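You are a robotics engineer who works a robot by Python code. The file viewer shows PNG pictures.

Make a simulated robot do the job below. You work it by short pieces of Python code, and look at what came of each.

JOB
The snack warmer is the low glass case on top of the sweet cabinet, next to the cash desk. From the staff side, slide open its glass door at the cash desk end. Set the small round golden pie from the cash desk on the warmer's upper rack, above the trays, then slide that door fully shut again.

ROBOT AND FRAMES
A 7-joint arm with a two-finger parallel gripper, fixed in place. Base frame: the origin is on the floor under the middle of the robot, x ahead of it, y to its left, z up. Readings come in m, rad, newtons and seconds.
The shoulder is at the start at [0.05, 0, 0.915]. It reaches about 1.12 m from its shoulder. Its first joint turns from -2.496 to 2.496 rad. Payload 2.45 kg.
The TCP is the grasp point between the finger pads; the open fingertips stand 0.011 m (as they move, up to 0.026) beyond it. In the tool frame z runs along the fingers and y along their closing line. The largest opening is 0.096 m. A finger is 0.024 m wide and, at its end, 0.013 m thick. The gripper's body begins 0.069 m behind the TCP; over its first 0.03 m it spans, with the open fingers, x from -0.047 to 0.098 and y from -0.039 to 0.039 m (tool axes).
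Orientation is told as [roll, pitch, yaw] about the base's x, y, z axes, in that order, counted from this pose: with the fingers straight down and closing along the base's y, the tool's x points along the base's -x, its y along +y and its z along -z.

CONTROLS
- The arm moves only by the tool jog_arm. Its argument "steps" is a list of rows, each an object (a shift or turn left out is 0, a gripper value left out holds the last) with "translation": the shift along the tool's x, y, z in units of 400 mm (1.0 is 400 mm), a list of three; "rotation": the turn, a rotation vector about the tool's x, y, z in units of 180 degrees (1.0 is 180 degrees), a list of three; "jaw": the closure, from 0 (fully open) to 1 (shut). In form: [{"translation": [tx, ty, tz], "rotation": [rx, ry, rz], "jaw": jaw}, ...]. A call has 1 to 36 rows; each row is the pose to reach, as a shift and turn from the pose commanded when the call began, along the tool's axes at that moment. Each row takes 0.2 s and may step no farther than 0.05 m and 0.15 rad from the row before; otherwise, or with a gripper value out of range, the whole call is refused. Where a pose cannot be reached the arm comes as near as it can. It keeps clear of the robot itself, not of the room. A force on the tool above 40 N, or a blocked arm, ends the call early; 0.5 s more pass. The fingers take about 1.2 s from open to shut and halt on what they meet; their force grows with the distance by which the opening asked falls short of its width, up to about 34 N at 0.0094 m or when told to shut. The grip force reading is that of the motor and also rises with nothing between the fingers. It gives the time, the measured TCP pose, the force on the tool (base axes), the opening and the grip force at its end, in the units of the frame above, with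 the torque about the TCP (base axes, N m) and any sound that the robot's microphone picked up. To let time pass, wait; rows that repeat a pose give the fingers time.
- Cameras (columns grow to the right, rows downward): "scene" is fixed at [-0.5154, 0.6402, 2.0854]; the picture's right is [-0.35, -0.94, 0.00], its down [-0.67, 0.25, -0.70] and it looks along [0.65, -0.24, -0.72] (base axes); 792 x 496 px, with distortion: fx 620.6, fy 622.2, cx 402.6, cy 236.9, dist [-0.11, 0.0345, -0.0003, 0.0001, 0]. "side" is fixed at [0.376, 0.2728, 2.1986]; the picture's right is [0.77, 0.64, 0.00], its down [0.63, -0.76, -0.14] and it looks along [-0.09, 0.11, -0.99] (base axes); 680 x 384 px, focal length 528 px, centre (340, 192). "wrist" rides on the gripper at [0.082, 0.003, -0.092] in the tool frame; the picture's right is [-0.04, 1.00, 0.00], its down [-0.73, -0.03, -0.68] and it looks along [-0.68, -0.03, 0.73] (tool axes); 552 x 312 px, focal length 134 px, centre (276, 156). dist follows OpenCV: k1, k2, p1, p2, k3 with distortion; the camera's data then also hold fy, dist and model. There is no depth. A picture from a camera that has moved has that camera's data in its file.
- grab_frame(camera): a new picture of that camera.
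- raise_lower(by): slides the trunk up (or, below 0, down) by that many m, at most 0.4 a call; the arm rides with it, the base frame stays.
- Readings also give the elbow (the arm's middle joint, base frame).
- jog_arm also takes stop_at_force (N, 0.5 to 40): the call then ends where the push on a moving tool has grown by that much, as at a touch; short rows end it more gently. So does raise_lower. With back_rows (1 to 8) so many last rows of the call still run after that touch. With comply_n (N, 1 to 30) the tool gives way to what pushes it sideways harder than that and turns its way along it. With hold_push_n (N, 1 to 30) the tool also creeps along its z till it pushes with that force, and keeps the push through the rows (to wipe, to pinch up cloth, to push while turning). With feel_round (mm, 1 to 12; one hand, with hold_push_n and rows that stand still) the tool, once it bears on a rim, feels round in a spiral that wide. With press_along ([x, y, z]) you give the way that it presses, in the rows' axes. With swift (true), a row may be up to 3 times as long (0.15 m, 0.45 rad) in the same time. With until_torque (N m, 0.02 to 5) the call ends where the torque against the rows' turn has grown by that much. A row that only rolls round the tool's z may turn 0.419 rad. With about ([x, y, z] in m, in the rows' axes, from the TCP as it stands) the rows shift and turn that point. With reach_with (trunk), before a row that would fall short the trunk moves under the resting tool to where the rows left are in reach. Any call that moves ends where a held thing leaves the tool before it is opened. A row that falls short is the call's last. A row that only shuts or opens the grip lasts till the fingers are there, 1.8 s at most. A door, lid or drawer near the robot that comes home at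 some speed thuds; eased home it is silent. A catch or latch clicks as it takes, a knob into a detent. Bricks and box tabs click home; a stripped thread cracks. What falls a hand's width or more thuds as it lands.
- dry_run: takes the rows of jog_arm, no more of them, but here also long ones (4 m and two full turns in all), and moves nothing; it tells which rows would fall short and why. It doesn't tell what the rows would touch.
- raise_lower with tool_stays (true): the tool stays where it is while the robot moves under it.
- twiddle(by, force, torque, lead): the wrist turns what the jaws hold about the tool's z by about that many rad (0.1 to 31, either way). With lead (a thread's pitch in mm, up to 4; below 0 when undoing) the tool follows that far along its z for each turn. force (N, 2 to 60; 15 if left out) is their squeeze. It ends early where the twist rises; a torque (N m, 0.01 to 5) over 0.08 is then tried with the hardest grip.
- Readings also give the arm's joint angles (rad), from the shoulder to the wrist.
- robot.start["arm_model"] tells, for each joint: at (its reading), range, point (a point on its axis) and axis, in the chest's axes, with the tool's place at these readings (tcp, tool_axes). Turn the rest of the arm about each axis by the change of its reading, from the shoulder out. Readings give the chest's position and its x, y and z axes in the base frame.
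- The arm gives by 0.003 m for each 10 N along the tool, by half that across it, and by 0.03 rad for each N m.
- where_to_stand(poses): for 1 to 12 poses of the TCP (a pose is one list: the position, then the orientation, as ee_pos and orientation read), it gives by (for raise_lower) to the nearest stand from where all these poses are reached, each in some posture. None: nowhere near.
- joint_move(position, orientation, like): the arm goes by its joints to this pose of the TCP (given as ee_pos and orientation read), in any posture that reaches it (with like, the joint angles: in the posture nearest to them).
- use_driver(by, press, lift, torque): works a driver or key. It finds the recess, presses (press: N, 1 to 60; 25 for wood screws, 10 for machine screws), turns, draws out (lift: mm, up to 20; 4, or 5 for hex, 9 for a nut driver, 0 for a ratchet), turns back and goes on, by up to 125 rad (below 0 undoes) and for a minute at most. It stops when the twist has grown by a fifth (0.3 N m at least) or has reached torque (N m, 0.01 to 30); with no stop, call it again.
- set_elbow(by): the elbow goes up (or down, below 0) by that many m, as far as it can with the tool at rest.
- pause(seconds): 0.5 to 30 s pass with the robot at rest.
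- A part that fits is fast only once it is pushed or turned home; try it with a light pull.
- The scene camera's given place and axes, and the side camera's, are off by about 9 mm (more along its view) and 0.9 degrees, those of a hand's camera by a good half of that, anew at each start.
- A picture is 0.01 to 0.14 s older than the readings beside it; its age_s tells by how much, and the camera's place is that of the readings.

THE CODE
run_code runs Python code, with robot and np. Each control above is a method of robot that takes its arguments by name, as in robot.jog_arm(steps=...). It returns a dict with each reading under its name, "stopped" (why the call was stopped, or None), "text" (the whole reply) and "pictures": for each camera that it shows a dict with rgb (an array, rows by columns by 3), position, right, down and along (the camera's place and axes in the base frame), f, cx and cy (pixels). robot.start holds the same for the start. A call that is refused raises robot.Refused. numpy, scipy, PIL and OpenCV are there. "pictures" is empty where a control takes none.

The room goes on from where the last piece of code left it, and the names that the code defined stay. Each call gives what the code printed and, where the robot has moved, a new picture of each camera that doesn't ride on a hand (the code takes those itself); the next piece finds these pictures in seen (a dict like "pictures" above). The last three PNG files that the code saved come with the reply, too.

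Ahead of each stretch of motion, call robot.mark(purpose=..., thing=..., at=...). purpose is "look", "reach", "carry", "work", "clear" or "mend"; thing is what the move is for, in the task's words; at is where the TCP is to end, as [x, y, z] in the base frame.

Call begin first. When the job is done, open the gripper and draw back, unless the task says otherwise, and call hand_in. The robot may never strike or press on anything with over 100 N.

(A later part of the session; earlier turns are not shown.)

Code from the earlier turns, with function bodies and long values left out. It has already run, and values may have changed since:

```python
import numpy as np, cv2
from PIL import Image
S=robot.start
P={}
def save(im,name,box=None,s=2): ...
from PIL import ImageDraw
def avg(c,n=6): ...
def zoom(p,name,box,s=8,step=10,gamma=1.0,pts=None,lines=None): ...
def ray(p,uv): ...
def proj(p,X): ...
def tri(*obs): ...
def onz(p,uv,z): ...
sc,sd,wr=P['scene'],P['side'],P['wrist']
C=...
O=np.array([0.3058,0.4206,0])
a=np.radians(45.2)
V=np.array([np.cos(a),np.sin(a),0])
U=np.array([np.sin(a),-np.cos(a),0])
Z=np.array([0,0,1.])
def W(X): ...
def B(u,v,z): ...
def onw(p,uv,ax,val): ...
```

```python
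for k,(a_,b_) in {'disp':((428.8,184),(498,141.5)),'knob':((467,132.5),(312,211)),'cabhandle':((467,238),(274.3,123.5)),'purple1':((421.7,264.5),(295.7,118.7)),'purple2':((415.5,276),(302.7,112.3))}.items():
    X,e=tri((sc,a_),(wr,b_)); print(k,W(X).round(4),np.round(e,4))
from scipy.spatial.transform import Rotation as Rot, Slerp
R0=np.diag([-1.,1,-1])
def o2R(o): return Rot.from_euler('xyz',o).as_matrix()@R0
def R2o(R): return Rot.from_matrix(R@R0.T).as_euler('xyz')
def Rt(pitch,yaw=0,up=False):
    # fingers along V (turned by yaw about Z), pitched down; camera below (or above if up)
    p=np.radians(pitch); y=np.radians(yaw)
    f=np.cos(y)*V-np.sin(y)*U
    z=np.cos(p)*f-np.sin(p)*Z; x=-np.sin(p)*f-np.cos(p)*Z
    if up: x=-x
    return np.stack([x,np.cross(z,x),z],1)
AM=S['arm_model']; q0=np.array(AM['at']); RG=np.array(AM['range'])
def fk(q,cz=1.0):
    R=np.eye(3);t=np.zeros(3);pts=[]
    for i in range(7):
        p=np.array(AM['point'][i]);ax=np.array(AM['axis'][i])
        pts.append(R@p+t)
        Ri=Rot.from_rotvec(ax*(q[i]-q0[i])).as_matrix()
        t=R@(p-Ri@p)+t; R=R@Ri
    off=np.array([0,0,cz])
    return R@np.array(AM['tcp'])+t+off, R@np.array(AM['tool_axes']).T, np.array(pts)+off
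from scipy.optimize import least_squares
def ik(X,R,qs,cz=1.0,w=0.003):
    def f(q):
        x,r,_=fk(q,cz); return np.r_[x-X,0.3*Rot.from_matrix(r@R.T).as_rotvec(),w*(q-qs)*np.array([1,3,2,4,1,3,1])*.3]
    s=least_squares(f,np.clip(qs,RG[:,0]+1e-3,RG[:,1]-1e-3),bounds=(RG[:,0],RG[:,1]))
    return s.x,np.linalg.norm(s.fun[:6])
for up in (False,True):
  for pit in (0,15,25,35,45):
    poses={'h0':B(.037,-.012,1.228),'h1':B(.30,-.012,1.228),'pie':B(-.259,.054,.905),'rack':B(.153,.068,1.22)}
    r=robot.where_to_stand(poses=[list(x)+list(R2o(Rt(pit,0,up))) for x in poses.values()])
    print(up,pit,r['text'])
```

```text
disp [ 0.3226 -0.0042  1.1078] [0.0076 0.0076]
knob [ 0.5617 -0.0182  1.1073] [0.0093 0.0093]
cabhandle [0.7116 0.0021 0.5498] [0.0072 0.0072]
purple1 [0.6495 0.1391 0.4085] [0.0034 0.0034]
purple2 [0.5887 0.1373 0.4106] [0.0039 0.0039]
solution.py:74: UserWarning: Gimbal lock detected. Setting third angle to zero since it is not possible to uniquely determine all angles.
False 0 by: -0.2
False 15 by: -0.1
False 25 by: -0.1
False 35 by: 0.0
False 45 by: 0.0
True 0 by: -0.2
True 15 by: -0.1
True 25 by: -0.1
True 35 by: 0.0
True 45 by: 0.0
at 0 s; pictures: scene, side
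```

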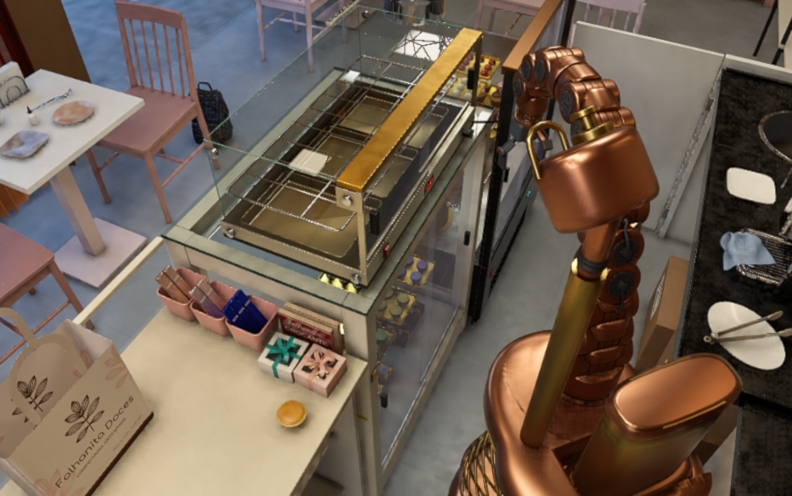

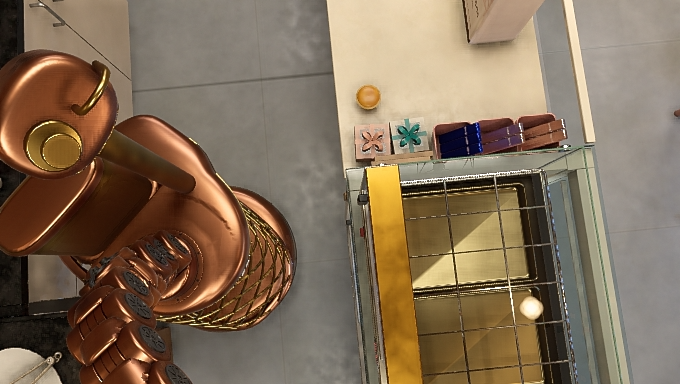

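```python
import warnings; warnings.filterwarnings('ignore')
np.set_printoptions(precision=3,suppress=True,linewidth=160)
print(RG)
print('shoulder in W',W([.05,0,.915]),'tcp',W(S['ee_pos']))
for cz in (1.0,0.9,0.8):
  for pit in (20,30,40):
    for k,x in {'pre':B(.037,-.08,1.26),'h0':B(.037,-.012,1.228),'hm':B(.17,-.012,1.228),'h1':B(.30,-.012,1.228),'pie':B(-.259,.054,.905),'prerack':B(.153,-.06,1.24),'rack':B(.153,.068,1.22)}.items():
        qs=q0.copy(); qs[0]=-0.8
        q,e=ik(x,Rt(pit),qs,cz); pts=fk(q,cz)[2]
        print(cz,pit,k,q,round(e,4),'elbow',W(pts[3]),'wrist',W(pts[5]))
```

```text
1]
 [-0.419  0.646]
 [-0.628  0.628]
 [-0.297  0.646]
 [-2.862  2.862]
 [-0.681  0.681]
 [-3.002  3.002]]
shoulder in W [ 0.115 -0.479  0.915] tcp [ 0.487 -0.187  1.143]
1.0 20 pre [-1.037 -0.082 -0.18   0.573  0.263 -0.026  0.119] 0.0 elbow [ 0.024 -0.448  1.512] wrist [ 0.037 -0.279  1.332]
1.0 20 h0 [-0.968 -0.006 -0.159  0.542  0.241 -0.066  0.121] 0.0 elbow [ 0.021 -0.357  1.498] wrist [ 0.037 -0.211  1.3  ]
1.0 20 hm [-0.652 -0.006  0.134  0.546 -0.127 -0.075 -0.172] 0.0 elbow [ 0.194 -0.352  1.501] wrist [ 0.17  -0.211  1.3  ]
1.0 20 h1 [-0.426 -0.013  0.429  0.49  -0.46   0.05  -0.442] 0.0 elbow [ 0.325 -0.418  1.432] wrist [ 0.3   -0.211  1.3  ]
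1.0 20 pie [-1.436  0.368 -0.04   0.355  1.026 -0.263 -0.529] 0.0 elbow [-0.144 -0.166  1.195] wrist [-0.259 -0.145  0.977]
1.0 20 prerack [-0.662 -0.048  0.102  0.58  -0.087 -0.081 -0.138] 0.0 elbow [ 0.173 -0.396  1.517] wrist [ 0.153 -0.259  1.312]
1.0 20 rack [-0.735  0.048  0.094  0.482 -0.076 -0.048 -0.127] 0.0 elbow [ 0.169 -0.288  1.482] wrist [ 0.153 -0.131  1.292]
1.0 30 pre [-1.005 -0.097 -0.168  0.538  0.239  0.089  0.104] 0.0 elbow [ 0.034 -0.46   1.515] wrist [ 0.037 -0.263  1.366]
1.0 30 h0 [-0.947 -0.023 -0.147  0.51   0.222  0.049  0.103] 0.0 elbow [ 0.031 -0.373  1.505] wrist [ 0.037 -0.195  1.334]
1.0 30 hm [-0.66  -0.023  0.108  0.514 -0.096  0.039 -0.148] 0.0 elbow [ 0.18  -0.368  1.51 ] wrist [ 0.17  -0.195  1.334]
1.0 30 h1 [-0.439 -0.015  0.353  0.462 -0.325  0.13  -0.45 ] 0.0 elbow [ 0.3   -0.409  1.458] wrist [ 0.3   -0.195  1.334]
1.0 30 pie [-1.411  0.346 -0.034  0.366  1.158 -0.205 -0.661] 0.0 elbow [-0.131 -0.162  1.219] wrist [-0.259 -0.129  1.011]
1.0 30 prerack [-0.672 -0.067  0.082  0.546 -0.065  0.04  -0.117] 0.0 elbow [ 0.161 -0.416  1.521] wrist [ 0.153 -0.243  1.346]
1.0 30 rack [-0.731  0.036  0.072  0.451 -0.045  0.062 -0.116] 0.0 elbow [ 0.159 -0.299  1.49 ] wrist [ 0.153 -0.115  1.326]
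1.0 40 pre [-0.981 -0.096 -0.148  0.501  0.19   0.192  0.125] 0.0 elbow [ 0.043 -0.457  1.517] wrist [ 0.037 -0.242  1.396]
1.0 40 h0 [-0.932 -0.026 -0.133  0.474  0.177  0.156  0.122] 0.0 elbow [ 0.039 -0.375  1.508] wrist [ 0.037 -0.174  1.364]
1.0 40 hm [-0.667 -0.027  0.085  0.479 -0.065  0.148 -0.141] 0.0 elbow [ 0.168 -0.371  1.513] wrist [ 0.17  -0.174  1.364]
1.0 40 h1 [-0.449 -0.008  0.276  0.431 -0.219  0.212 -0.443] 0.0 elbow [ 0.274 -0.392  1.476] wrist [ 0.3   -0.174  1.364]
1.0 40 pie [-1.031  0.279 -0.626  0.229 -0.243  0.269  1.603] 0.0 elbow [-0.159 -0.279  1.189] wrist [-0.259 -0.108  1.041]
1.0 40 prerack [-0.681 -0.071  0.064  0.509 -0.042  0.15  -0.11 ] 0.0 elbow [ 0.151 -0.42   1.523] wrist [ 0.153 -0.222  1.376]
1.0 40 rack [-0.728  0.034  0.051  0.415 -0.021  0.169 -0.105] 0.0 elbow [ 0.15  -0.3    1.492] wrist [ 0.153 -0.094  1.356]
0.9 20 pre [-0.975 -0.146 -0.184  0.492  0.223  0.139  0.115] 0.0 elbow [ 0.038 -0.513  1.41 ] wrist [ 0.037 -0.279  1.332]
0.9 20 h0 [-0.924 -0.076 -0.165  0.476  0.218  0.088  0.111] 0.0 elbow [ 0.034 -0.43   1.413] wrist [ 0.037 -0.211  1.3  ]
0.9 20 hm [-0.673 -0.075  0.118  0.481 -0.09   0.078 -0.149] 0.0 elbow [ 0.176 -0.427  1.419] wrist [ 0.17  -0.211  1.3  ]
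0.9 20 h1 [-0.475 -0.064  0.371  0.427 -0.275  0.162 -0.483] 0.0 elbow [ 0.289 -0.449  1.365] wrist [ 0.3   -0.211  1.3  ]
0.9 20 pie [-1.365  0.284 -0.122  0.392  1.194 -0.227 -0.607] 0.0 elbow [-0.135 -0.195  1.185] wrist [-0.259 -0.145  0.977]
0.9 20 prerack [-0.681 -0.122  0.089  0.505 -0.058  0.091 -0.114] 0.0 elbow [ 0.156 -0.479  1.423] wrist [ 0.153 -0.259  1.312]
0.9 20 rack [-0.739 -0.01   0.076  0.426 -0.041  0.083 -0.119] 0.0 elbow [ 0.157 -0.349  1.408] wrist [ 0.153 -0.131  1.292]
0.9 30 pre [-0.96  -0.14  -0.156  0.454  0.163  0.239  0.143] 0.0 elbow [ 0.048 -0.505  1.415] wrist [ 0.037 -0.263  1.366]
0.9 30 h0 [-0.918 -0.075 -0.143  0.439  0.156  0.192  0.141] 0.0 elbow [ 0.043 -0.428  1.416] wrist [ 0.037 -0.195  1.334]
0.9 30 hm [-0.675 -0.075  0.093  0.444 -0.054  0.184 -0.146] 0.0 elbow [ 0.164 -0.426  1.422] wrist [ 0.17  -0.195  1.334]
0.9 30 h1 [-0.472 -0.053  0.288  0.396 -0.169  0.245 -0.467] 0.0 elbow [ 0.262 -0.434  1.386] wrist [ 0.3   -0.195  1.334]
0.9 30 pie [-1.145  0.213 -0.628  0.279 -0.257  0.246  1.669] 0.0 elbow [-0.175 -0.326  1.134] wrist [-0.259 -0.129  1.011]
0.9 30 prerack [-0.687 -0.12   0.069  0.468 -0.034  0.197 -0.11 ] 0.0 elbow [ 0.148 -0.477  1.425] wrist [ 0.153 -0.243  1.346]
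0.9 30 rack [-0.732 -0.009  0.055  0.388 -0.016  0.19  -0.108] 0.0 elbow [ 0.148 -0.347  1.409] wrist [ 0.153 -0.115  1.326]
0.9 40 pre [-0.95  -0.125 -0.125  0.415  0.115  0.332  0.159] 0.0 elbow [ 0.059 -0.487  1.42 ] wrist [ 0.037 -0.242  1.396]
0.9 40 h0 [-0.918 -0.064 -0.113  0.399  0.101  0.291  0.16 ] 0.0 elbow [ 0.055 -0.414  1.418] wrist [ 0.037 -0.174  1.364]
0.9 40 hm [-0.679 -0.065  0.07   0.404 -0.034  0.285 -0.135] 0.0 elbow [ 0.155 -0.414  1.422] wrist [ 0.17  -0.174  1.364]
0.9 40 h1 [-0.475 -0.038  0.22   0.359 -0.111  0.332 -0.436] 0.0 elbow [ 0.241 -0.411  1.397] wrist [ 0.3   -0.174  1.364]
0.9 40 pie [-1.143  0.21  -0.53   0.266 -0.064  0.263  1.331] 0.0 elbow [-0.166 -0.297  1.17 ] wrist [-0.259 -0.108  1.041]
0.9 40 prerack [-0.694 -0.109  0.052  0.428 -0.022  0.296 -0.101] 0.0 elbow [ 0.141 -0.463  1.426] wrist [ 0.153 -0.222  1.376]
0.9 40 rack [-0.732  0.001  0.04   0.345 -0.01   0.295 -0.092] 0.0 elbow [ 0.142 -0.335  1.406] wrist [ 0.153 -0.094  1.356]
0.8 20 pre [-0.925 -0.16  -0.149  0.397  0.128  0.274  0.16 ] 0.0 elbow [ 0.053 -0.524  1.313] wrist [ 0.037 -0.279  1.332]
0.8 20 h0 [-0.893 -0.102 -0.143  0.391  0.125  0.224  0.163] 0.0 elbow [ 0.048 -0.457  1.318] wrist [ 0.037 -0.211  1.3  ]
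0.8 20 hm [-0.692 -0.102  0.093  0.396 -0.039  0.216 -0.149] 0.0 elbow [ 0.161 -0.456  1.323] wrist [ 0.17  -0.211  1.3  ]
0.8 20 h1 [-0.516 -0.078  0.284  0.347 -0.107  0.275 -0.485] 0.0 elbow [ 0.252 -0.453  1.291] wrist [ 0.3   -0.211  1.3  ]
0.8 20 pie [-1.204  0.161 -0.628  0.302 -0.318  0.245  1.704] 0.0 elbow [-0.177 -0.359  1.067] wrist [-0.259 -0.145  0.977]
0.8 20 prerack [-0.702 -0.145  0.069  0.415 -0.024  0.233 -0.109] 0.0 elbow [ 0.145 -0.505  1.323] wrist [ 0.153 -0.259  1.312]
0.8 20 rack [-0.742 -0.035  0.056  0.346 -0.008  0.214 -0.11 ] 0.0 elbow [ 0.146 -0.376  1.317] wrist [ 0.153 -0.131  1.292]
0.8 30 pre [-0.925 -0.142 -0.119  0.354  0.085  0.371  0.168] 0.0 elbow [ 0.064 -0.504  1.319] wrist [ 0.037 -0.263  1.366]
0.8 30 h0 [-0.904 -0.088 -0.11   0.348  0.07   0.324  0.173] 0.0 elbow [ 0.06  -0.441  1.321] wrist [ 0.037 -0.195  1.334]
0.8 30 hm [-0.692 -0.09   0.072  0.353 -0.023  0.319 -0.135] 0.0 elbow [ 0.152 -0.441  1.324] wrist [ 0.17  -0.195  1.334]
0.8 30 h1 [-0.506 -0.06   0.219  0.306 -0.059  0.366 -0.442] 0.0 elbow [ 0.231 -0.43   1.302] wrist [ 0.3   -0.195  1.334]
0.8 30 pie [-1.148  0.143 -0.567  0.273 -0.03   0.271  1.326] 0.0 elbow [-0.161 -0.336  1.102] wrist [-0.259 -0.129  1.011]
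0.8 30 prerack [-0.706 -0.131  0.053  0.373 -0.016  0.334 -0.097] 0.0 elbow [ 0.139 -0.489  1.325] wrist [ 0.153 -0.243  1.346]
0.8 30 rack [-0.739 -0.022  0.042  0.299 -0.004  0.321 -0.092] 0.0 elbow [ 0.141 -0.361  1.314] wrist [ 0.153 -0.115  1.326]
0.8 40 pre [-0.925 -0.117 -0.093  0.307  0.058  0.466  0.169] 0.0 elbow [ 0.072 -0.475  1.323] wrist [ 0.037 -0.242  1.396]
0.8 40 h0 [-0.911 -0.066 -0.083  0.3    0.038  0.424  0.171] 0.0 elbow [ 0.069 -0.415  1.321] wrist [ 0.037 -0.174  1.364]
0.8 40 hm [-0.698 -0.069  0.056  0.305 -0.02   0.42  -0.122] 0.0 elbow [ 0.147 -0.416  1.323] wrist [ 0.17  -0.174  1.364]
0.8 40 h1 [-0.506 -0.035  0.169  0.258 -0.036  0.461 -0.406] 0.0 elbow [ 0.218 -0.399  1.305] wrist [ 0.3   -0.174  1.364]
0.8 40 pie [-1.216  0.163 -0.419  0.27  -0.043  0.3    1.116] 0.0 elbow [-0.151 -0.307  1.139] wrist [-0.259 -0.108  1.041]
0.8 40 prerack [-0.714 -0.11   0.042  0.327 -0.016  0.431 -0.087] 0.0 elbow [ 0.136 -0.463  1.326] wrist [ 0.153 -0.222  1.376]
0.8 40 rack [-0.742  0.001  0.033  0.243 -0.007  0.431 -0.079] 0.0 elbow [ 0.138 -0.335  1.307] wrist [ 0.153 -0.094  1.356]
at 0 s; pictures: none, as the robot has not moved
```

```python
cur={'X':np.array(S['ee_pos'],float),'R':o2R(S['orientation']),'jaw':0.0}
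def row(X,R,jaw=None,X0=None,R0_=None):
    X0=cur['X'] if X0 is None else X0; Rr=cur['R'] if R0_ is None else R0_
    d={'translation':(Rr.T@(X-X0)/0.4).tolist(),'rotation':(Rot.from_matrix(Rr.T@R).as_rotvec()/np.pi).tolist()}
    if jaw is not None: d['jaw']=float(jaw)
    return d
for pit in (20,25,30,35):
    R=Rt(pit)
    seq=[(B(.25,-.15,1.24),Rt(55,-20)),(B(.037,-.08,1.26),R),(B(.037,-.02,1.235),R),(B(.17,-.02,1.235),R),(B(.28,-.02,1.235),R),(B(.27,-.07,1.25),R),(B(-.1,-.10,1.15),R),(B(-.259,-.02,1.0),R),(B(-.259,.054,.905),R),(B(-.259,0,1.0),R),(B(-.1,-.10,1.15),R),(B(.153,-.07,1.24),R),(B(.153,.068,1.22),R)]
    r=robot.dry_run(steps=[row(x,r_) for x,r_ in seq]); print(pit,r['text'])
```

```text
20 would fall short: row 3, 7, 8, 9, 10, 11, 12, 13 (row 3: joint 4 at its end (1 is at the shoulder); short by 0.065 m and 0.035 rad; another posture of the arm reaches the last pose; with reach_with the robot looks for a place from which the rows are in reach)
25 would fall short: row 7, 8, 9, 10, 11, 12 (row 7: joint 4 at its end (1 is at the shoulder); short by 0.318 m and 0.0 rad; another posture of the arm reaches the last pose; with reach_with the robot looks for a place from which the rows are in reach)
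30 would fall short: row 7, 8, 9, 10, 12, 13 (row 7: joint 4 at its end (1 is at the shoulder); short by 0.253 m and 0.0 rad; another posture of the arm reaches the last pose; with reach_with the robot looks for a place from which the rows are in reach)
35 every row is in reach
at 0 s; pictures: scene, side
```

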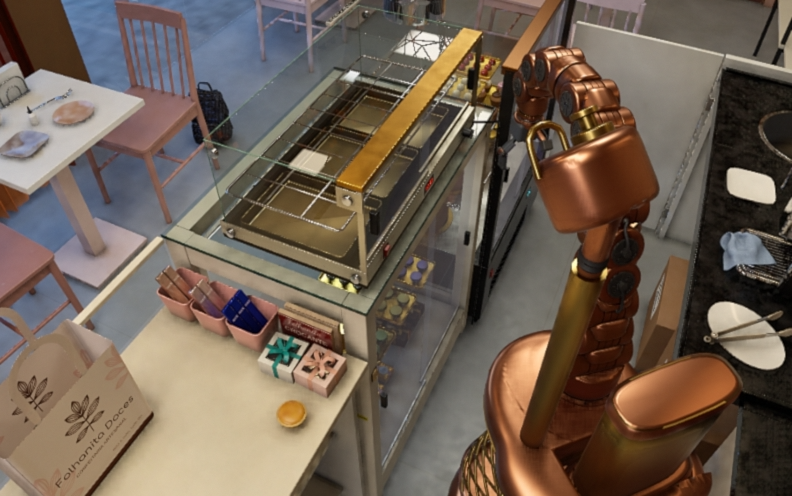

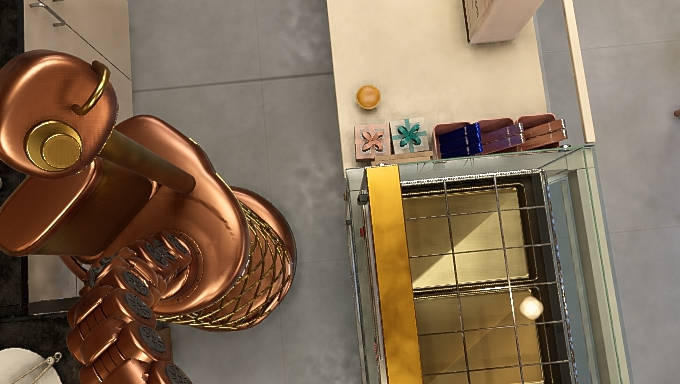

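```python
from math import comb
def bez(ctrl,t):
    ctrl=np.array(ctrl,float);n=len(ctrl)-1
    return sum(comb(n,i)*t**i*(1-t)**(n-i)*ctrl[i] for i in range(n+1))
def ease(n,a=.3,b=.3):
    t=np.linspace(0,1,2001); v=np.ones_like(t)
    if a>0: v*=np.where(t<a,np.sin(t/a*np.pi/2),1)
    if b>0: v*=np.where(t>1-b,np.sin((1-t)/b*np.pi/2),1)
    s=np.cumsum(v); s=(s-s[0])/(s[-1]-s[0]); return np.interp(np.arange(1,n+1)/n,t,s)
def curve(ctrl,n,a=.3,b=.3):
    # ctrl rows: u,v,z,pitch,yaw,jaw ; paced by arc length
    T=np.linspace(0,1,400); Q=np.array([bez(ctrl,t) for t in T])
    d=np.sqrt((np.diff(Q[:,:3],axis=0)**2).sum(1)+(np.radians(np.diff(Q[:,3:5],axis=0))**2).sum(1)*.04+1e-14)
    s=np.r_[0,np.cumsum(d)];s/=s[-1]
    return np.array([bez(ctrl,t) for t in np.interp(ease(n,a,b),s,T)])
def rows(Q): return [row(B(*q[:3]),Rt(q[3],q[4]),q[5]) for q in Q]
def check(Q):
    X=[cur['X']]+[B(*q[:3]) for q in Q];R=[cur['R']]+[Rt(q[3],q[4]) for q in Q]
    print('max step',max(np.linalg.norm(X[i+1]-X[i]) for i in range(len(Q))),max(Rot.from_matrix(R[i].T@R[i+1]).magnitude() for i in range(len(Q))))
LOG=[]
def rep(r):
    LOG.append({k:v for k,v in r.items() if k!='pictures'})
    R=o2R(r['orientation']);z=R[:,2];F=np.array(r['force'])
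    print('t',r['t'],'stopped',r['stopped'],'| W',np.round(W(r['ee_pos']),4).tolist(),'pitch %.1f yaw %.1f roll %.1f'%(np.degrees(-np.arcsin(z[2])),np.degrees(np.arctan2(-z@U,z@V)),np.degrees(np.arcsin(R[2,1]))),'F',np.array([F@U,F@V,F[2]]),'M',r['moment'],'w',r['grip_width'],'gf',r['grasp_force'])
    print(' q',r['joint angles'],'elbow',W(r['elbow']),'chest',r['chest position'],[l for l in r['text'].split('\n') if any(w in l for w in('sound','short','stop','heard','click','thud'))])
def go(Q,**kw):
    r=robot.jog_arm(steps=rows(Q),**kw); rep(r)
    q=Q[-1]
    if r['stopped'] or kw.get('comply_n') or np.linalg.norm(B(*q[:3])-r['ee_pos'])>.004:
        cur['X']=np.array(r['ee_pos']);cur['R']=o2R(r['orientation'])
    else: cur['X']=B(*q[:3]);cur['R']=Rt(q[3],q[4])
    cur['jaw']=q[5]; cur['q']=np.array(q); return r
s=W(S['ee_pos'])
Q=curve([[*s,90,-45.2,0],[.33,-.18,1.22,65,-28,.1],[.08,-.15,1.29,33,-2,.66],[.037,-.08,1.262,30,0,.66]],20)
check(Q); print(robot.dry_run(steps=rows(Q))['text'])
robot.mark(purpose='reach',thing="handle of the warmer's glass door at the cash desk end",at=B(*Q[-1,:3]).tolist())
r=go(Q)
V0=dict(P); V1={c:avg(c) for c in('wrist','scene','side')}
zoom(V1['wrist'],'a.png',(0,0,552,312),2.8,step=20,gamma=.75)
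```

```text
max step 0.03163420779063151 0.08960593658181479
every row is in reach
t 4.5 stopped None | W [0.0368, -0.0821, 1.2604] pitch 30.2 yaw -0.1 roll 0.1 F [-0.424  0.001  0.3  ] M [0.0, 0.02, -0.02] w 0.0327 gf 0.1
 q [-1.173, -0.171, -0.258, 0.593, 0.415, 0.108, 0.047] elbow [ 0.04  -0.524  1.444] chest [-0.0002, -0.0002, 0.9999] []
at 5 s; pictures: scene, side, a.png
```

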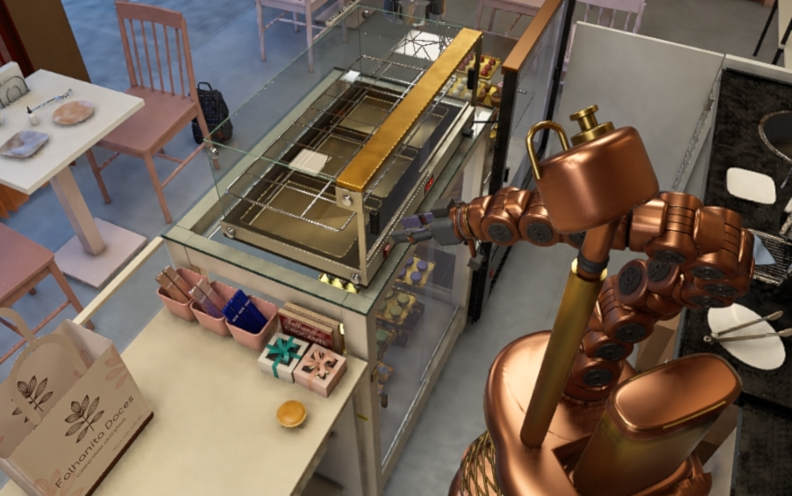

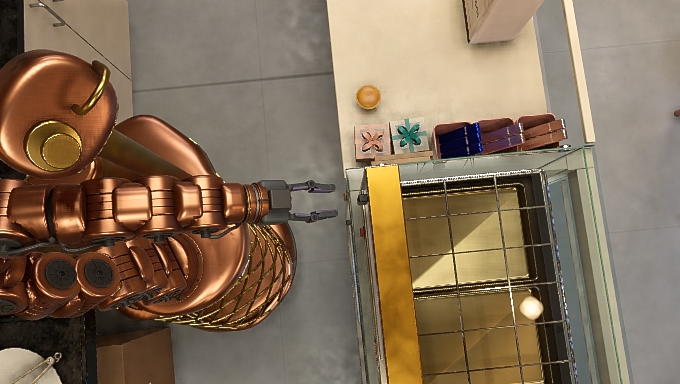

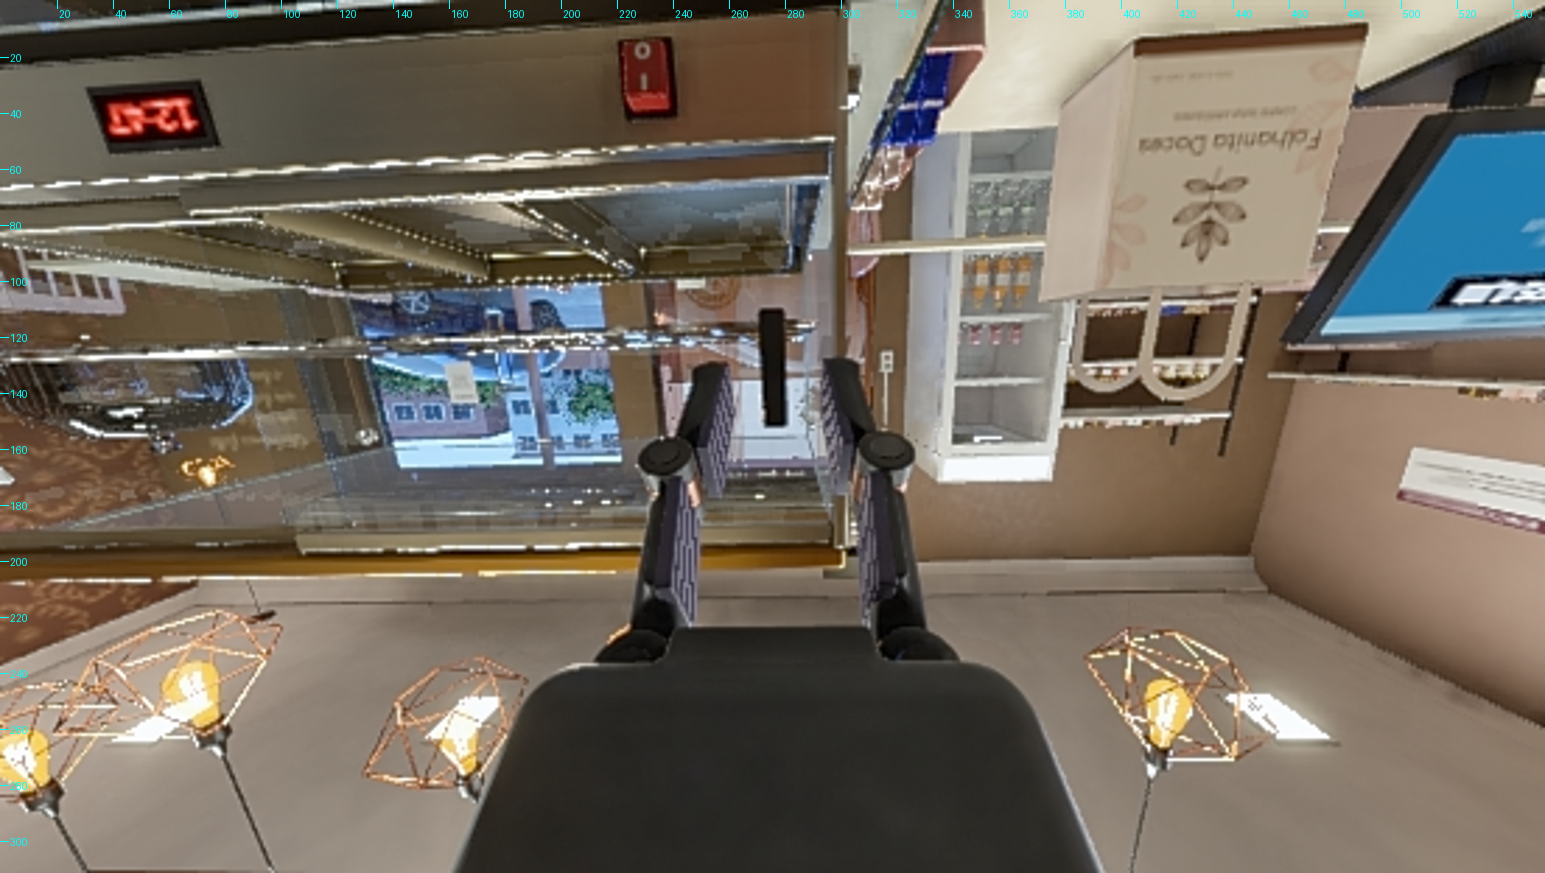

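```python
w1=V1['wrist']
zoom(w1,'a.png',(200,0,330,215),7,gamma=.75)
zoom(V1['side'],'b.png',(240,160,380,245),10,gamma=.75)
zoom(V1['scene'],'c.png',(350,180,490,275),10,gamma=.75)
print({k:v for k,v in w1.items() if k!='rgb'})
```

```text
{'position': array([0.188, 0.255, 1.236]), 'right': array([-0.692,  0.721,  0.037]), 'down': array([-0.13 , -0.175,  0.976]), 'along': array([0.71 , 0.67 , 0.215]), 'f': 134.2, 'cx': 276.0, 'cy': 156.0, 'age_s': 0.036}
at 5 s; pictures: a.png, b.png, c.png
```

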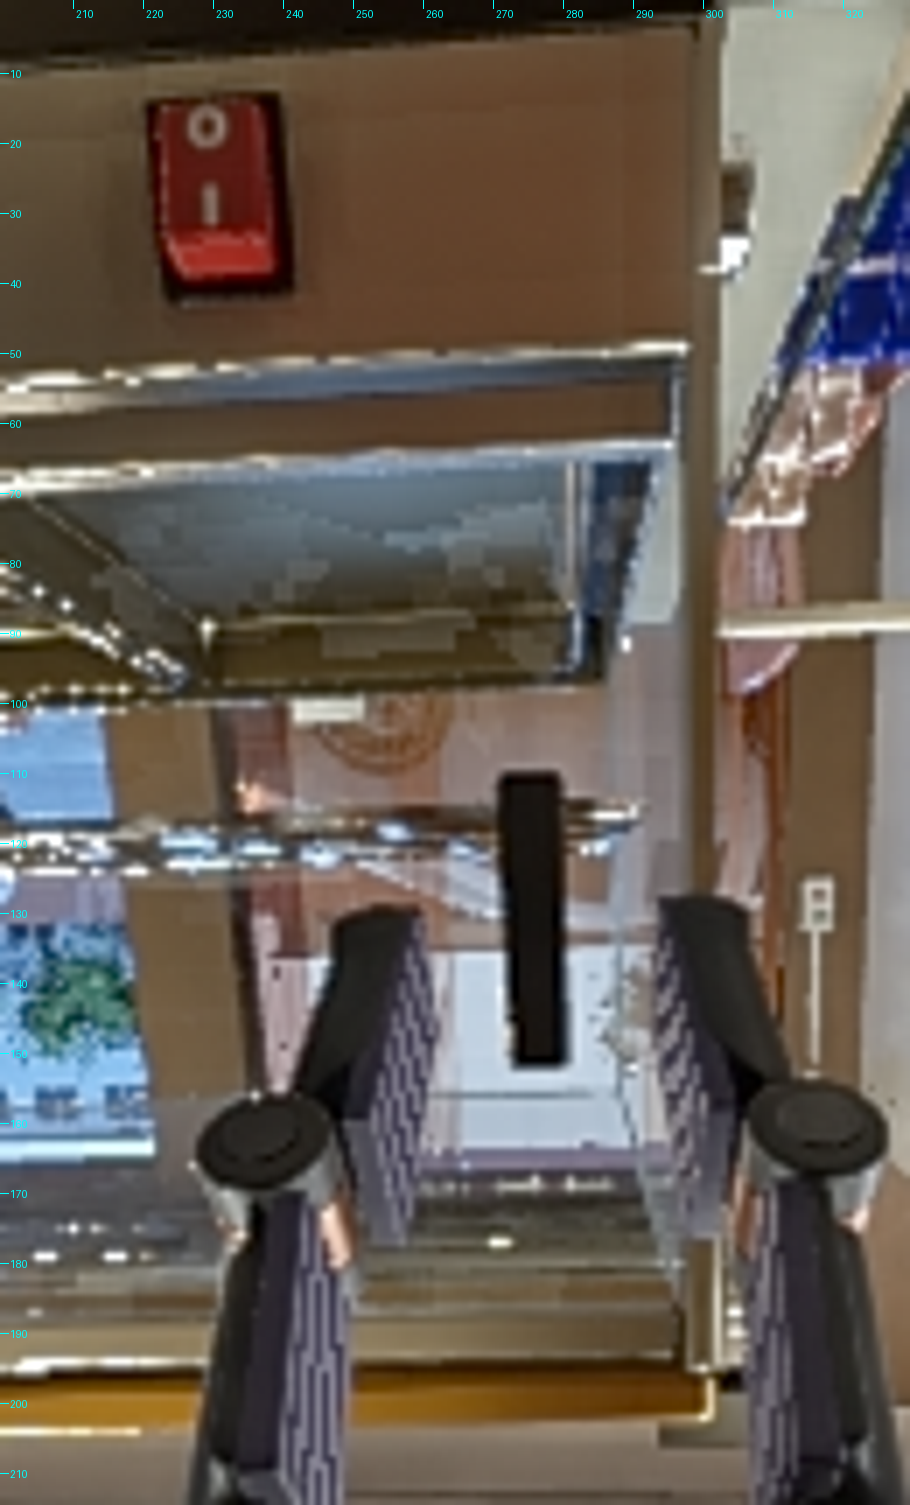

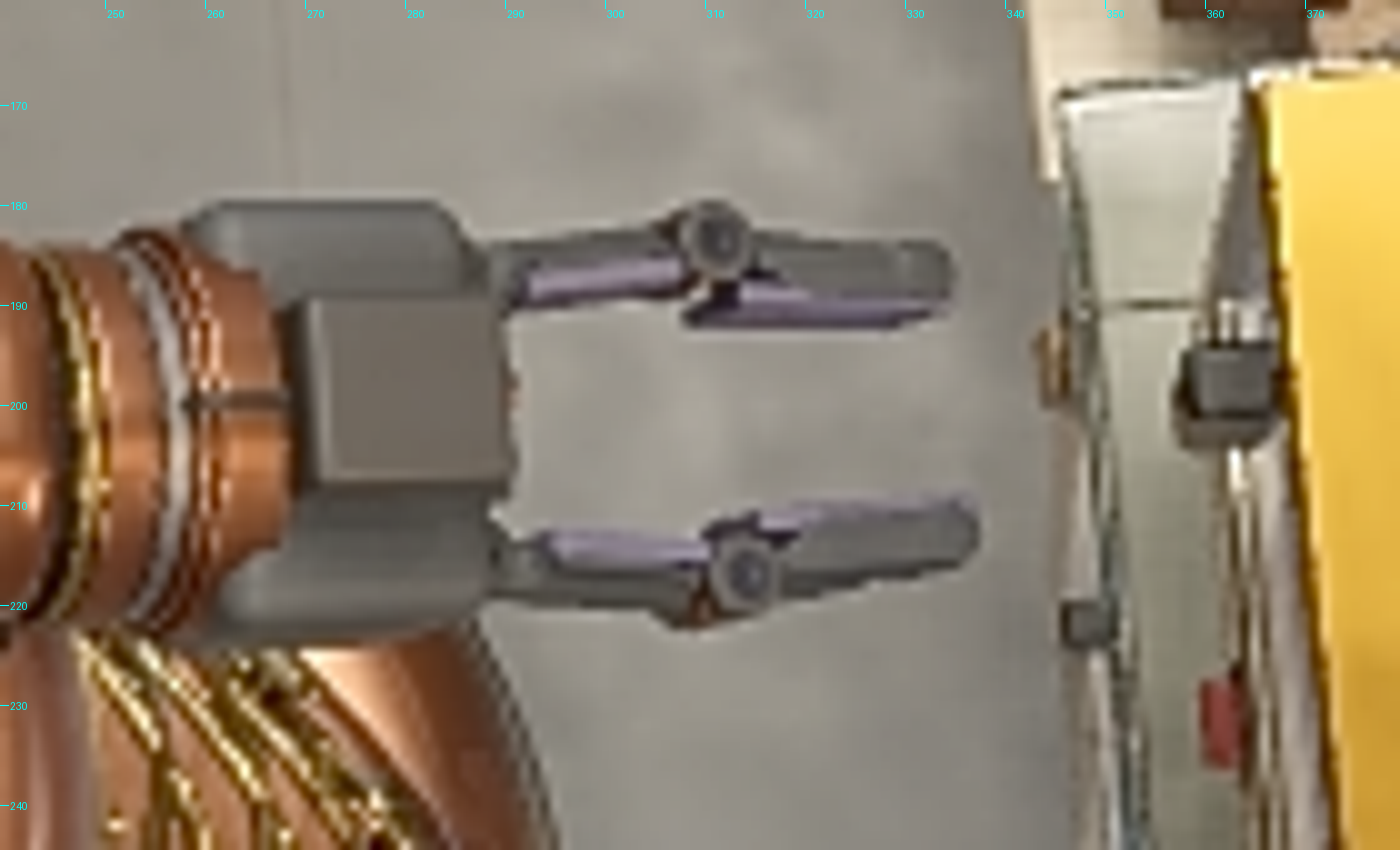

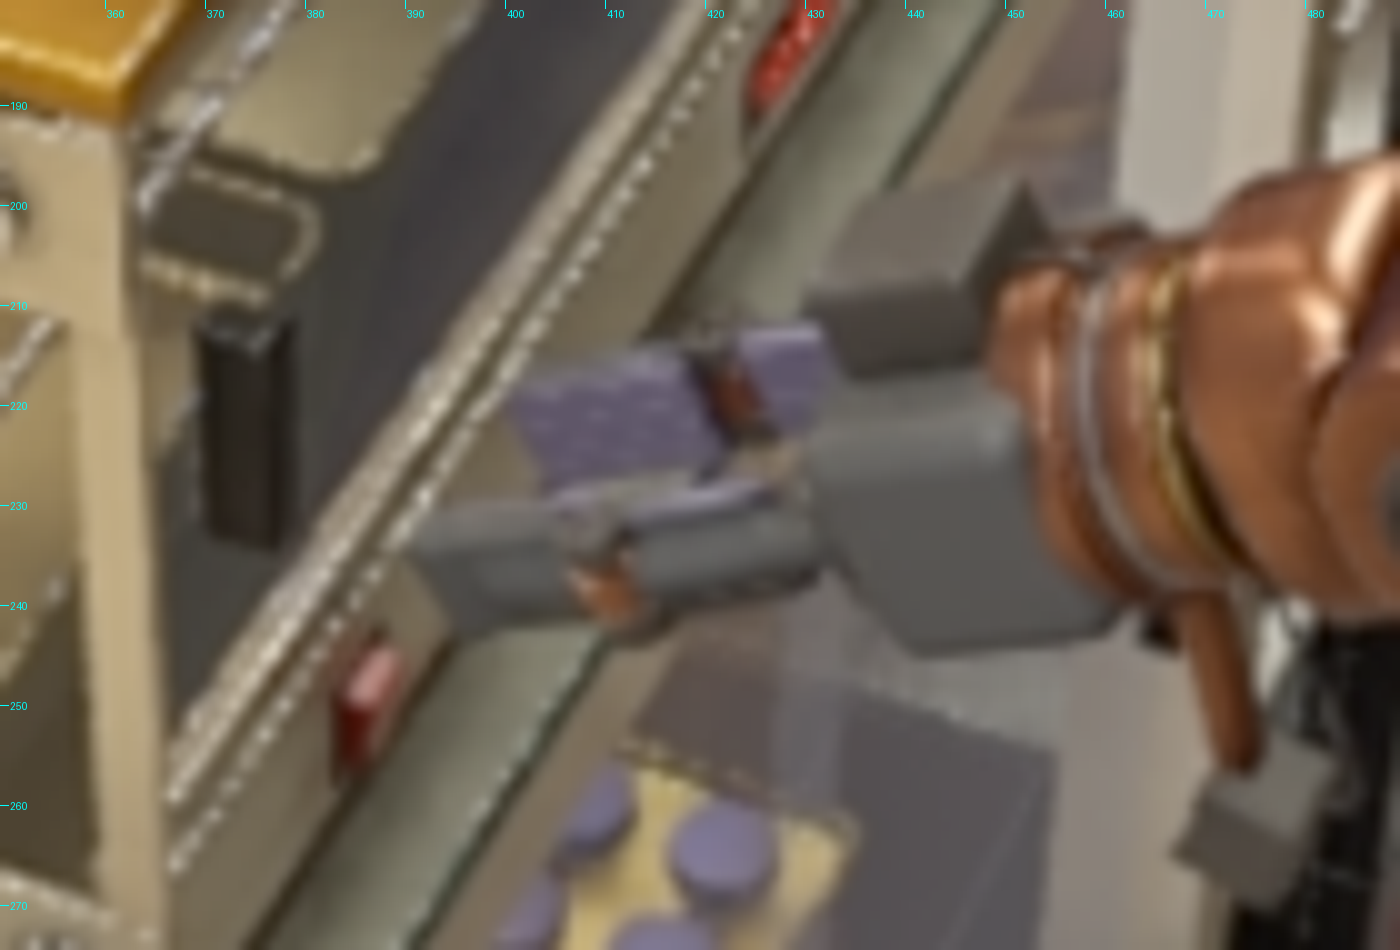

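```python
zoom(w1,'a.png',(0,10,190,215),7,gamma=.7)
zoom(V0['wrist'],'b.png',(160,110,400,260),6,gamma=.7)
zoom(V1['scene'],'c.png',(400,130,470,210),14,gamma=.75)
```

```text
at 5 s; pictures: a.png, b.png, c.png
```

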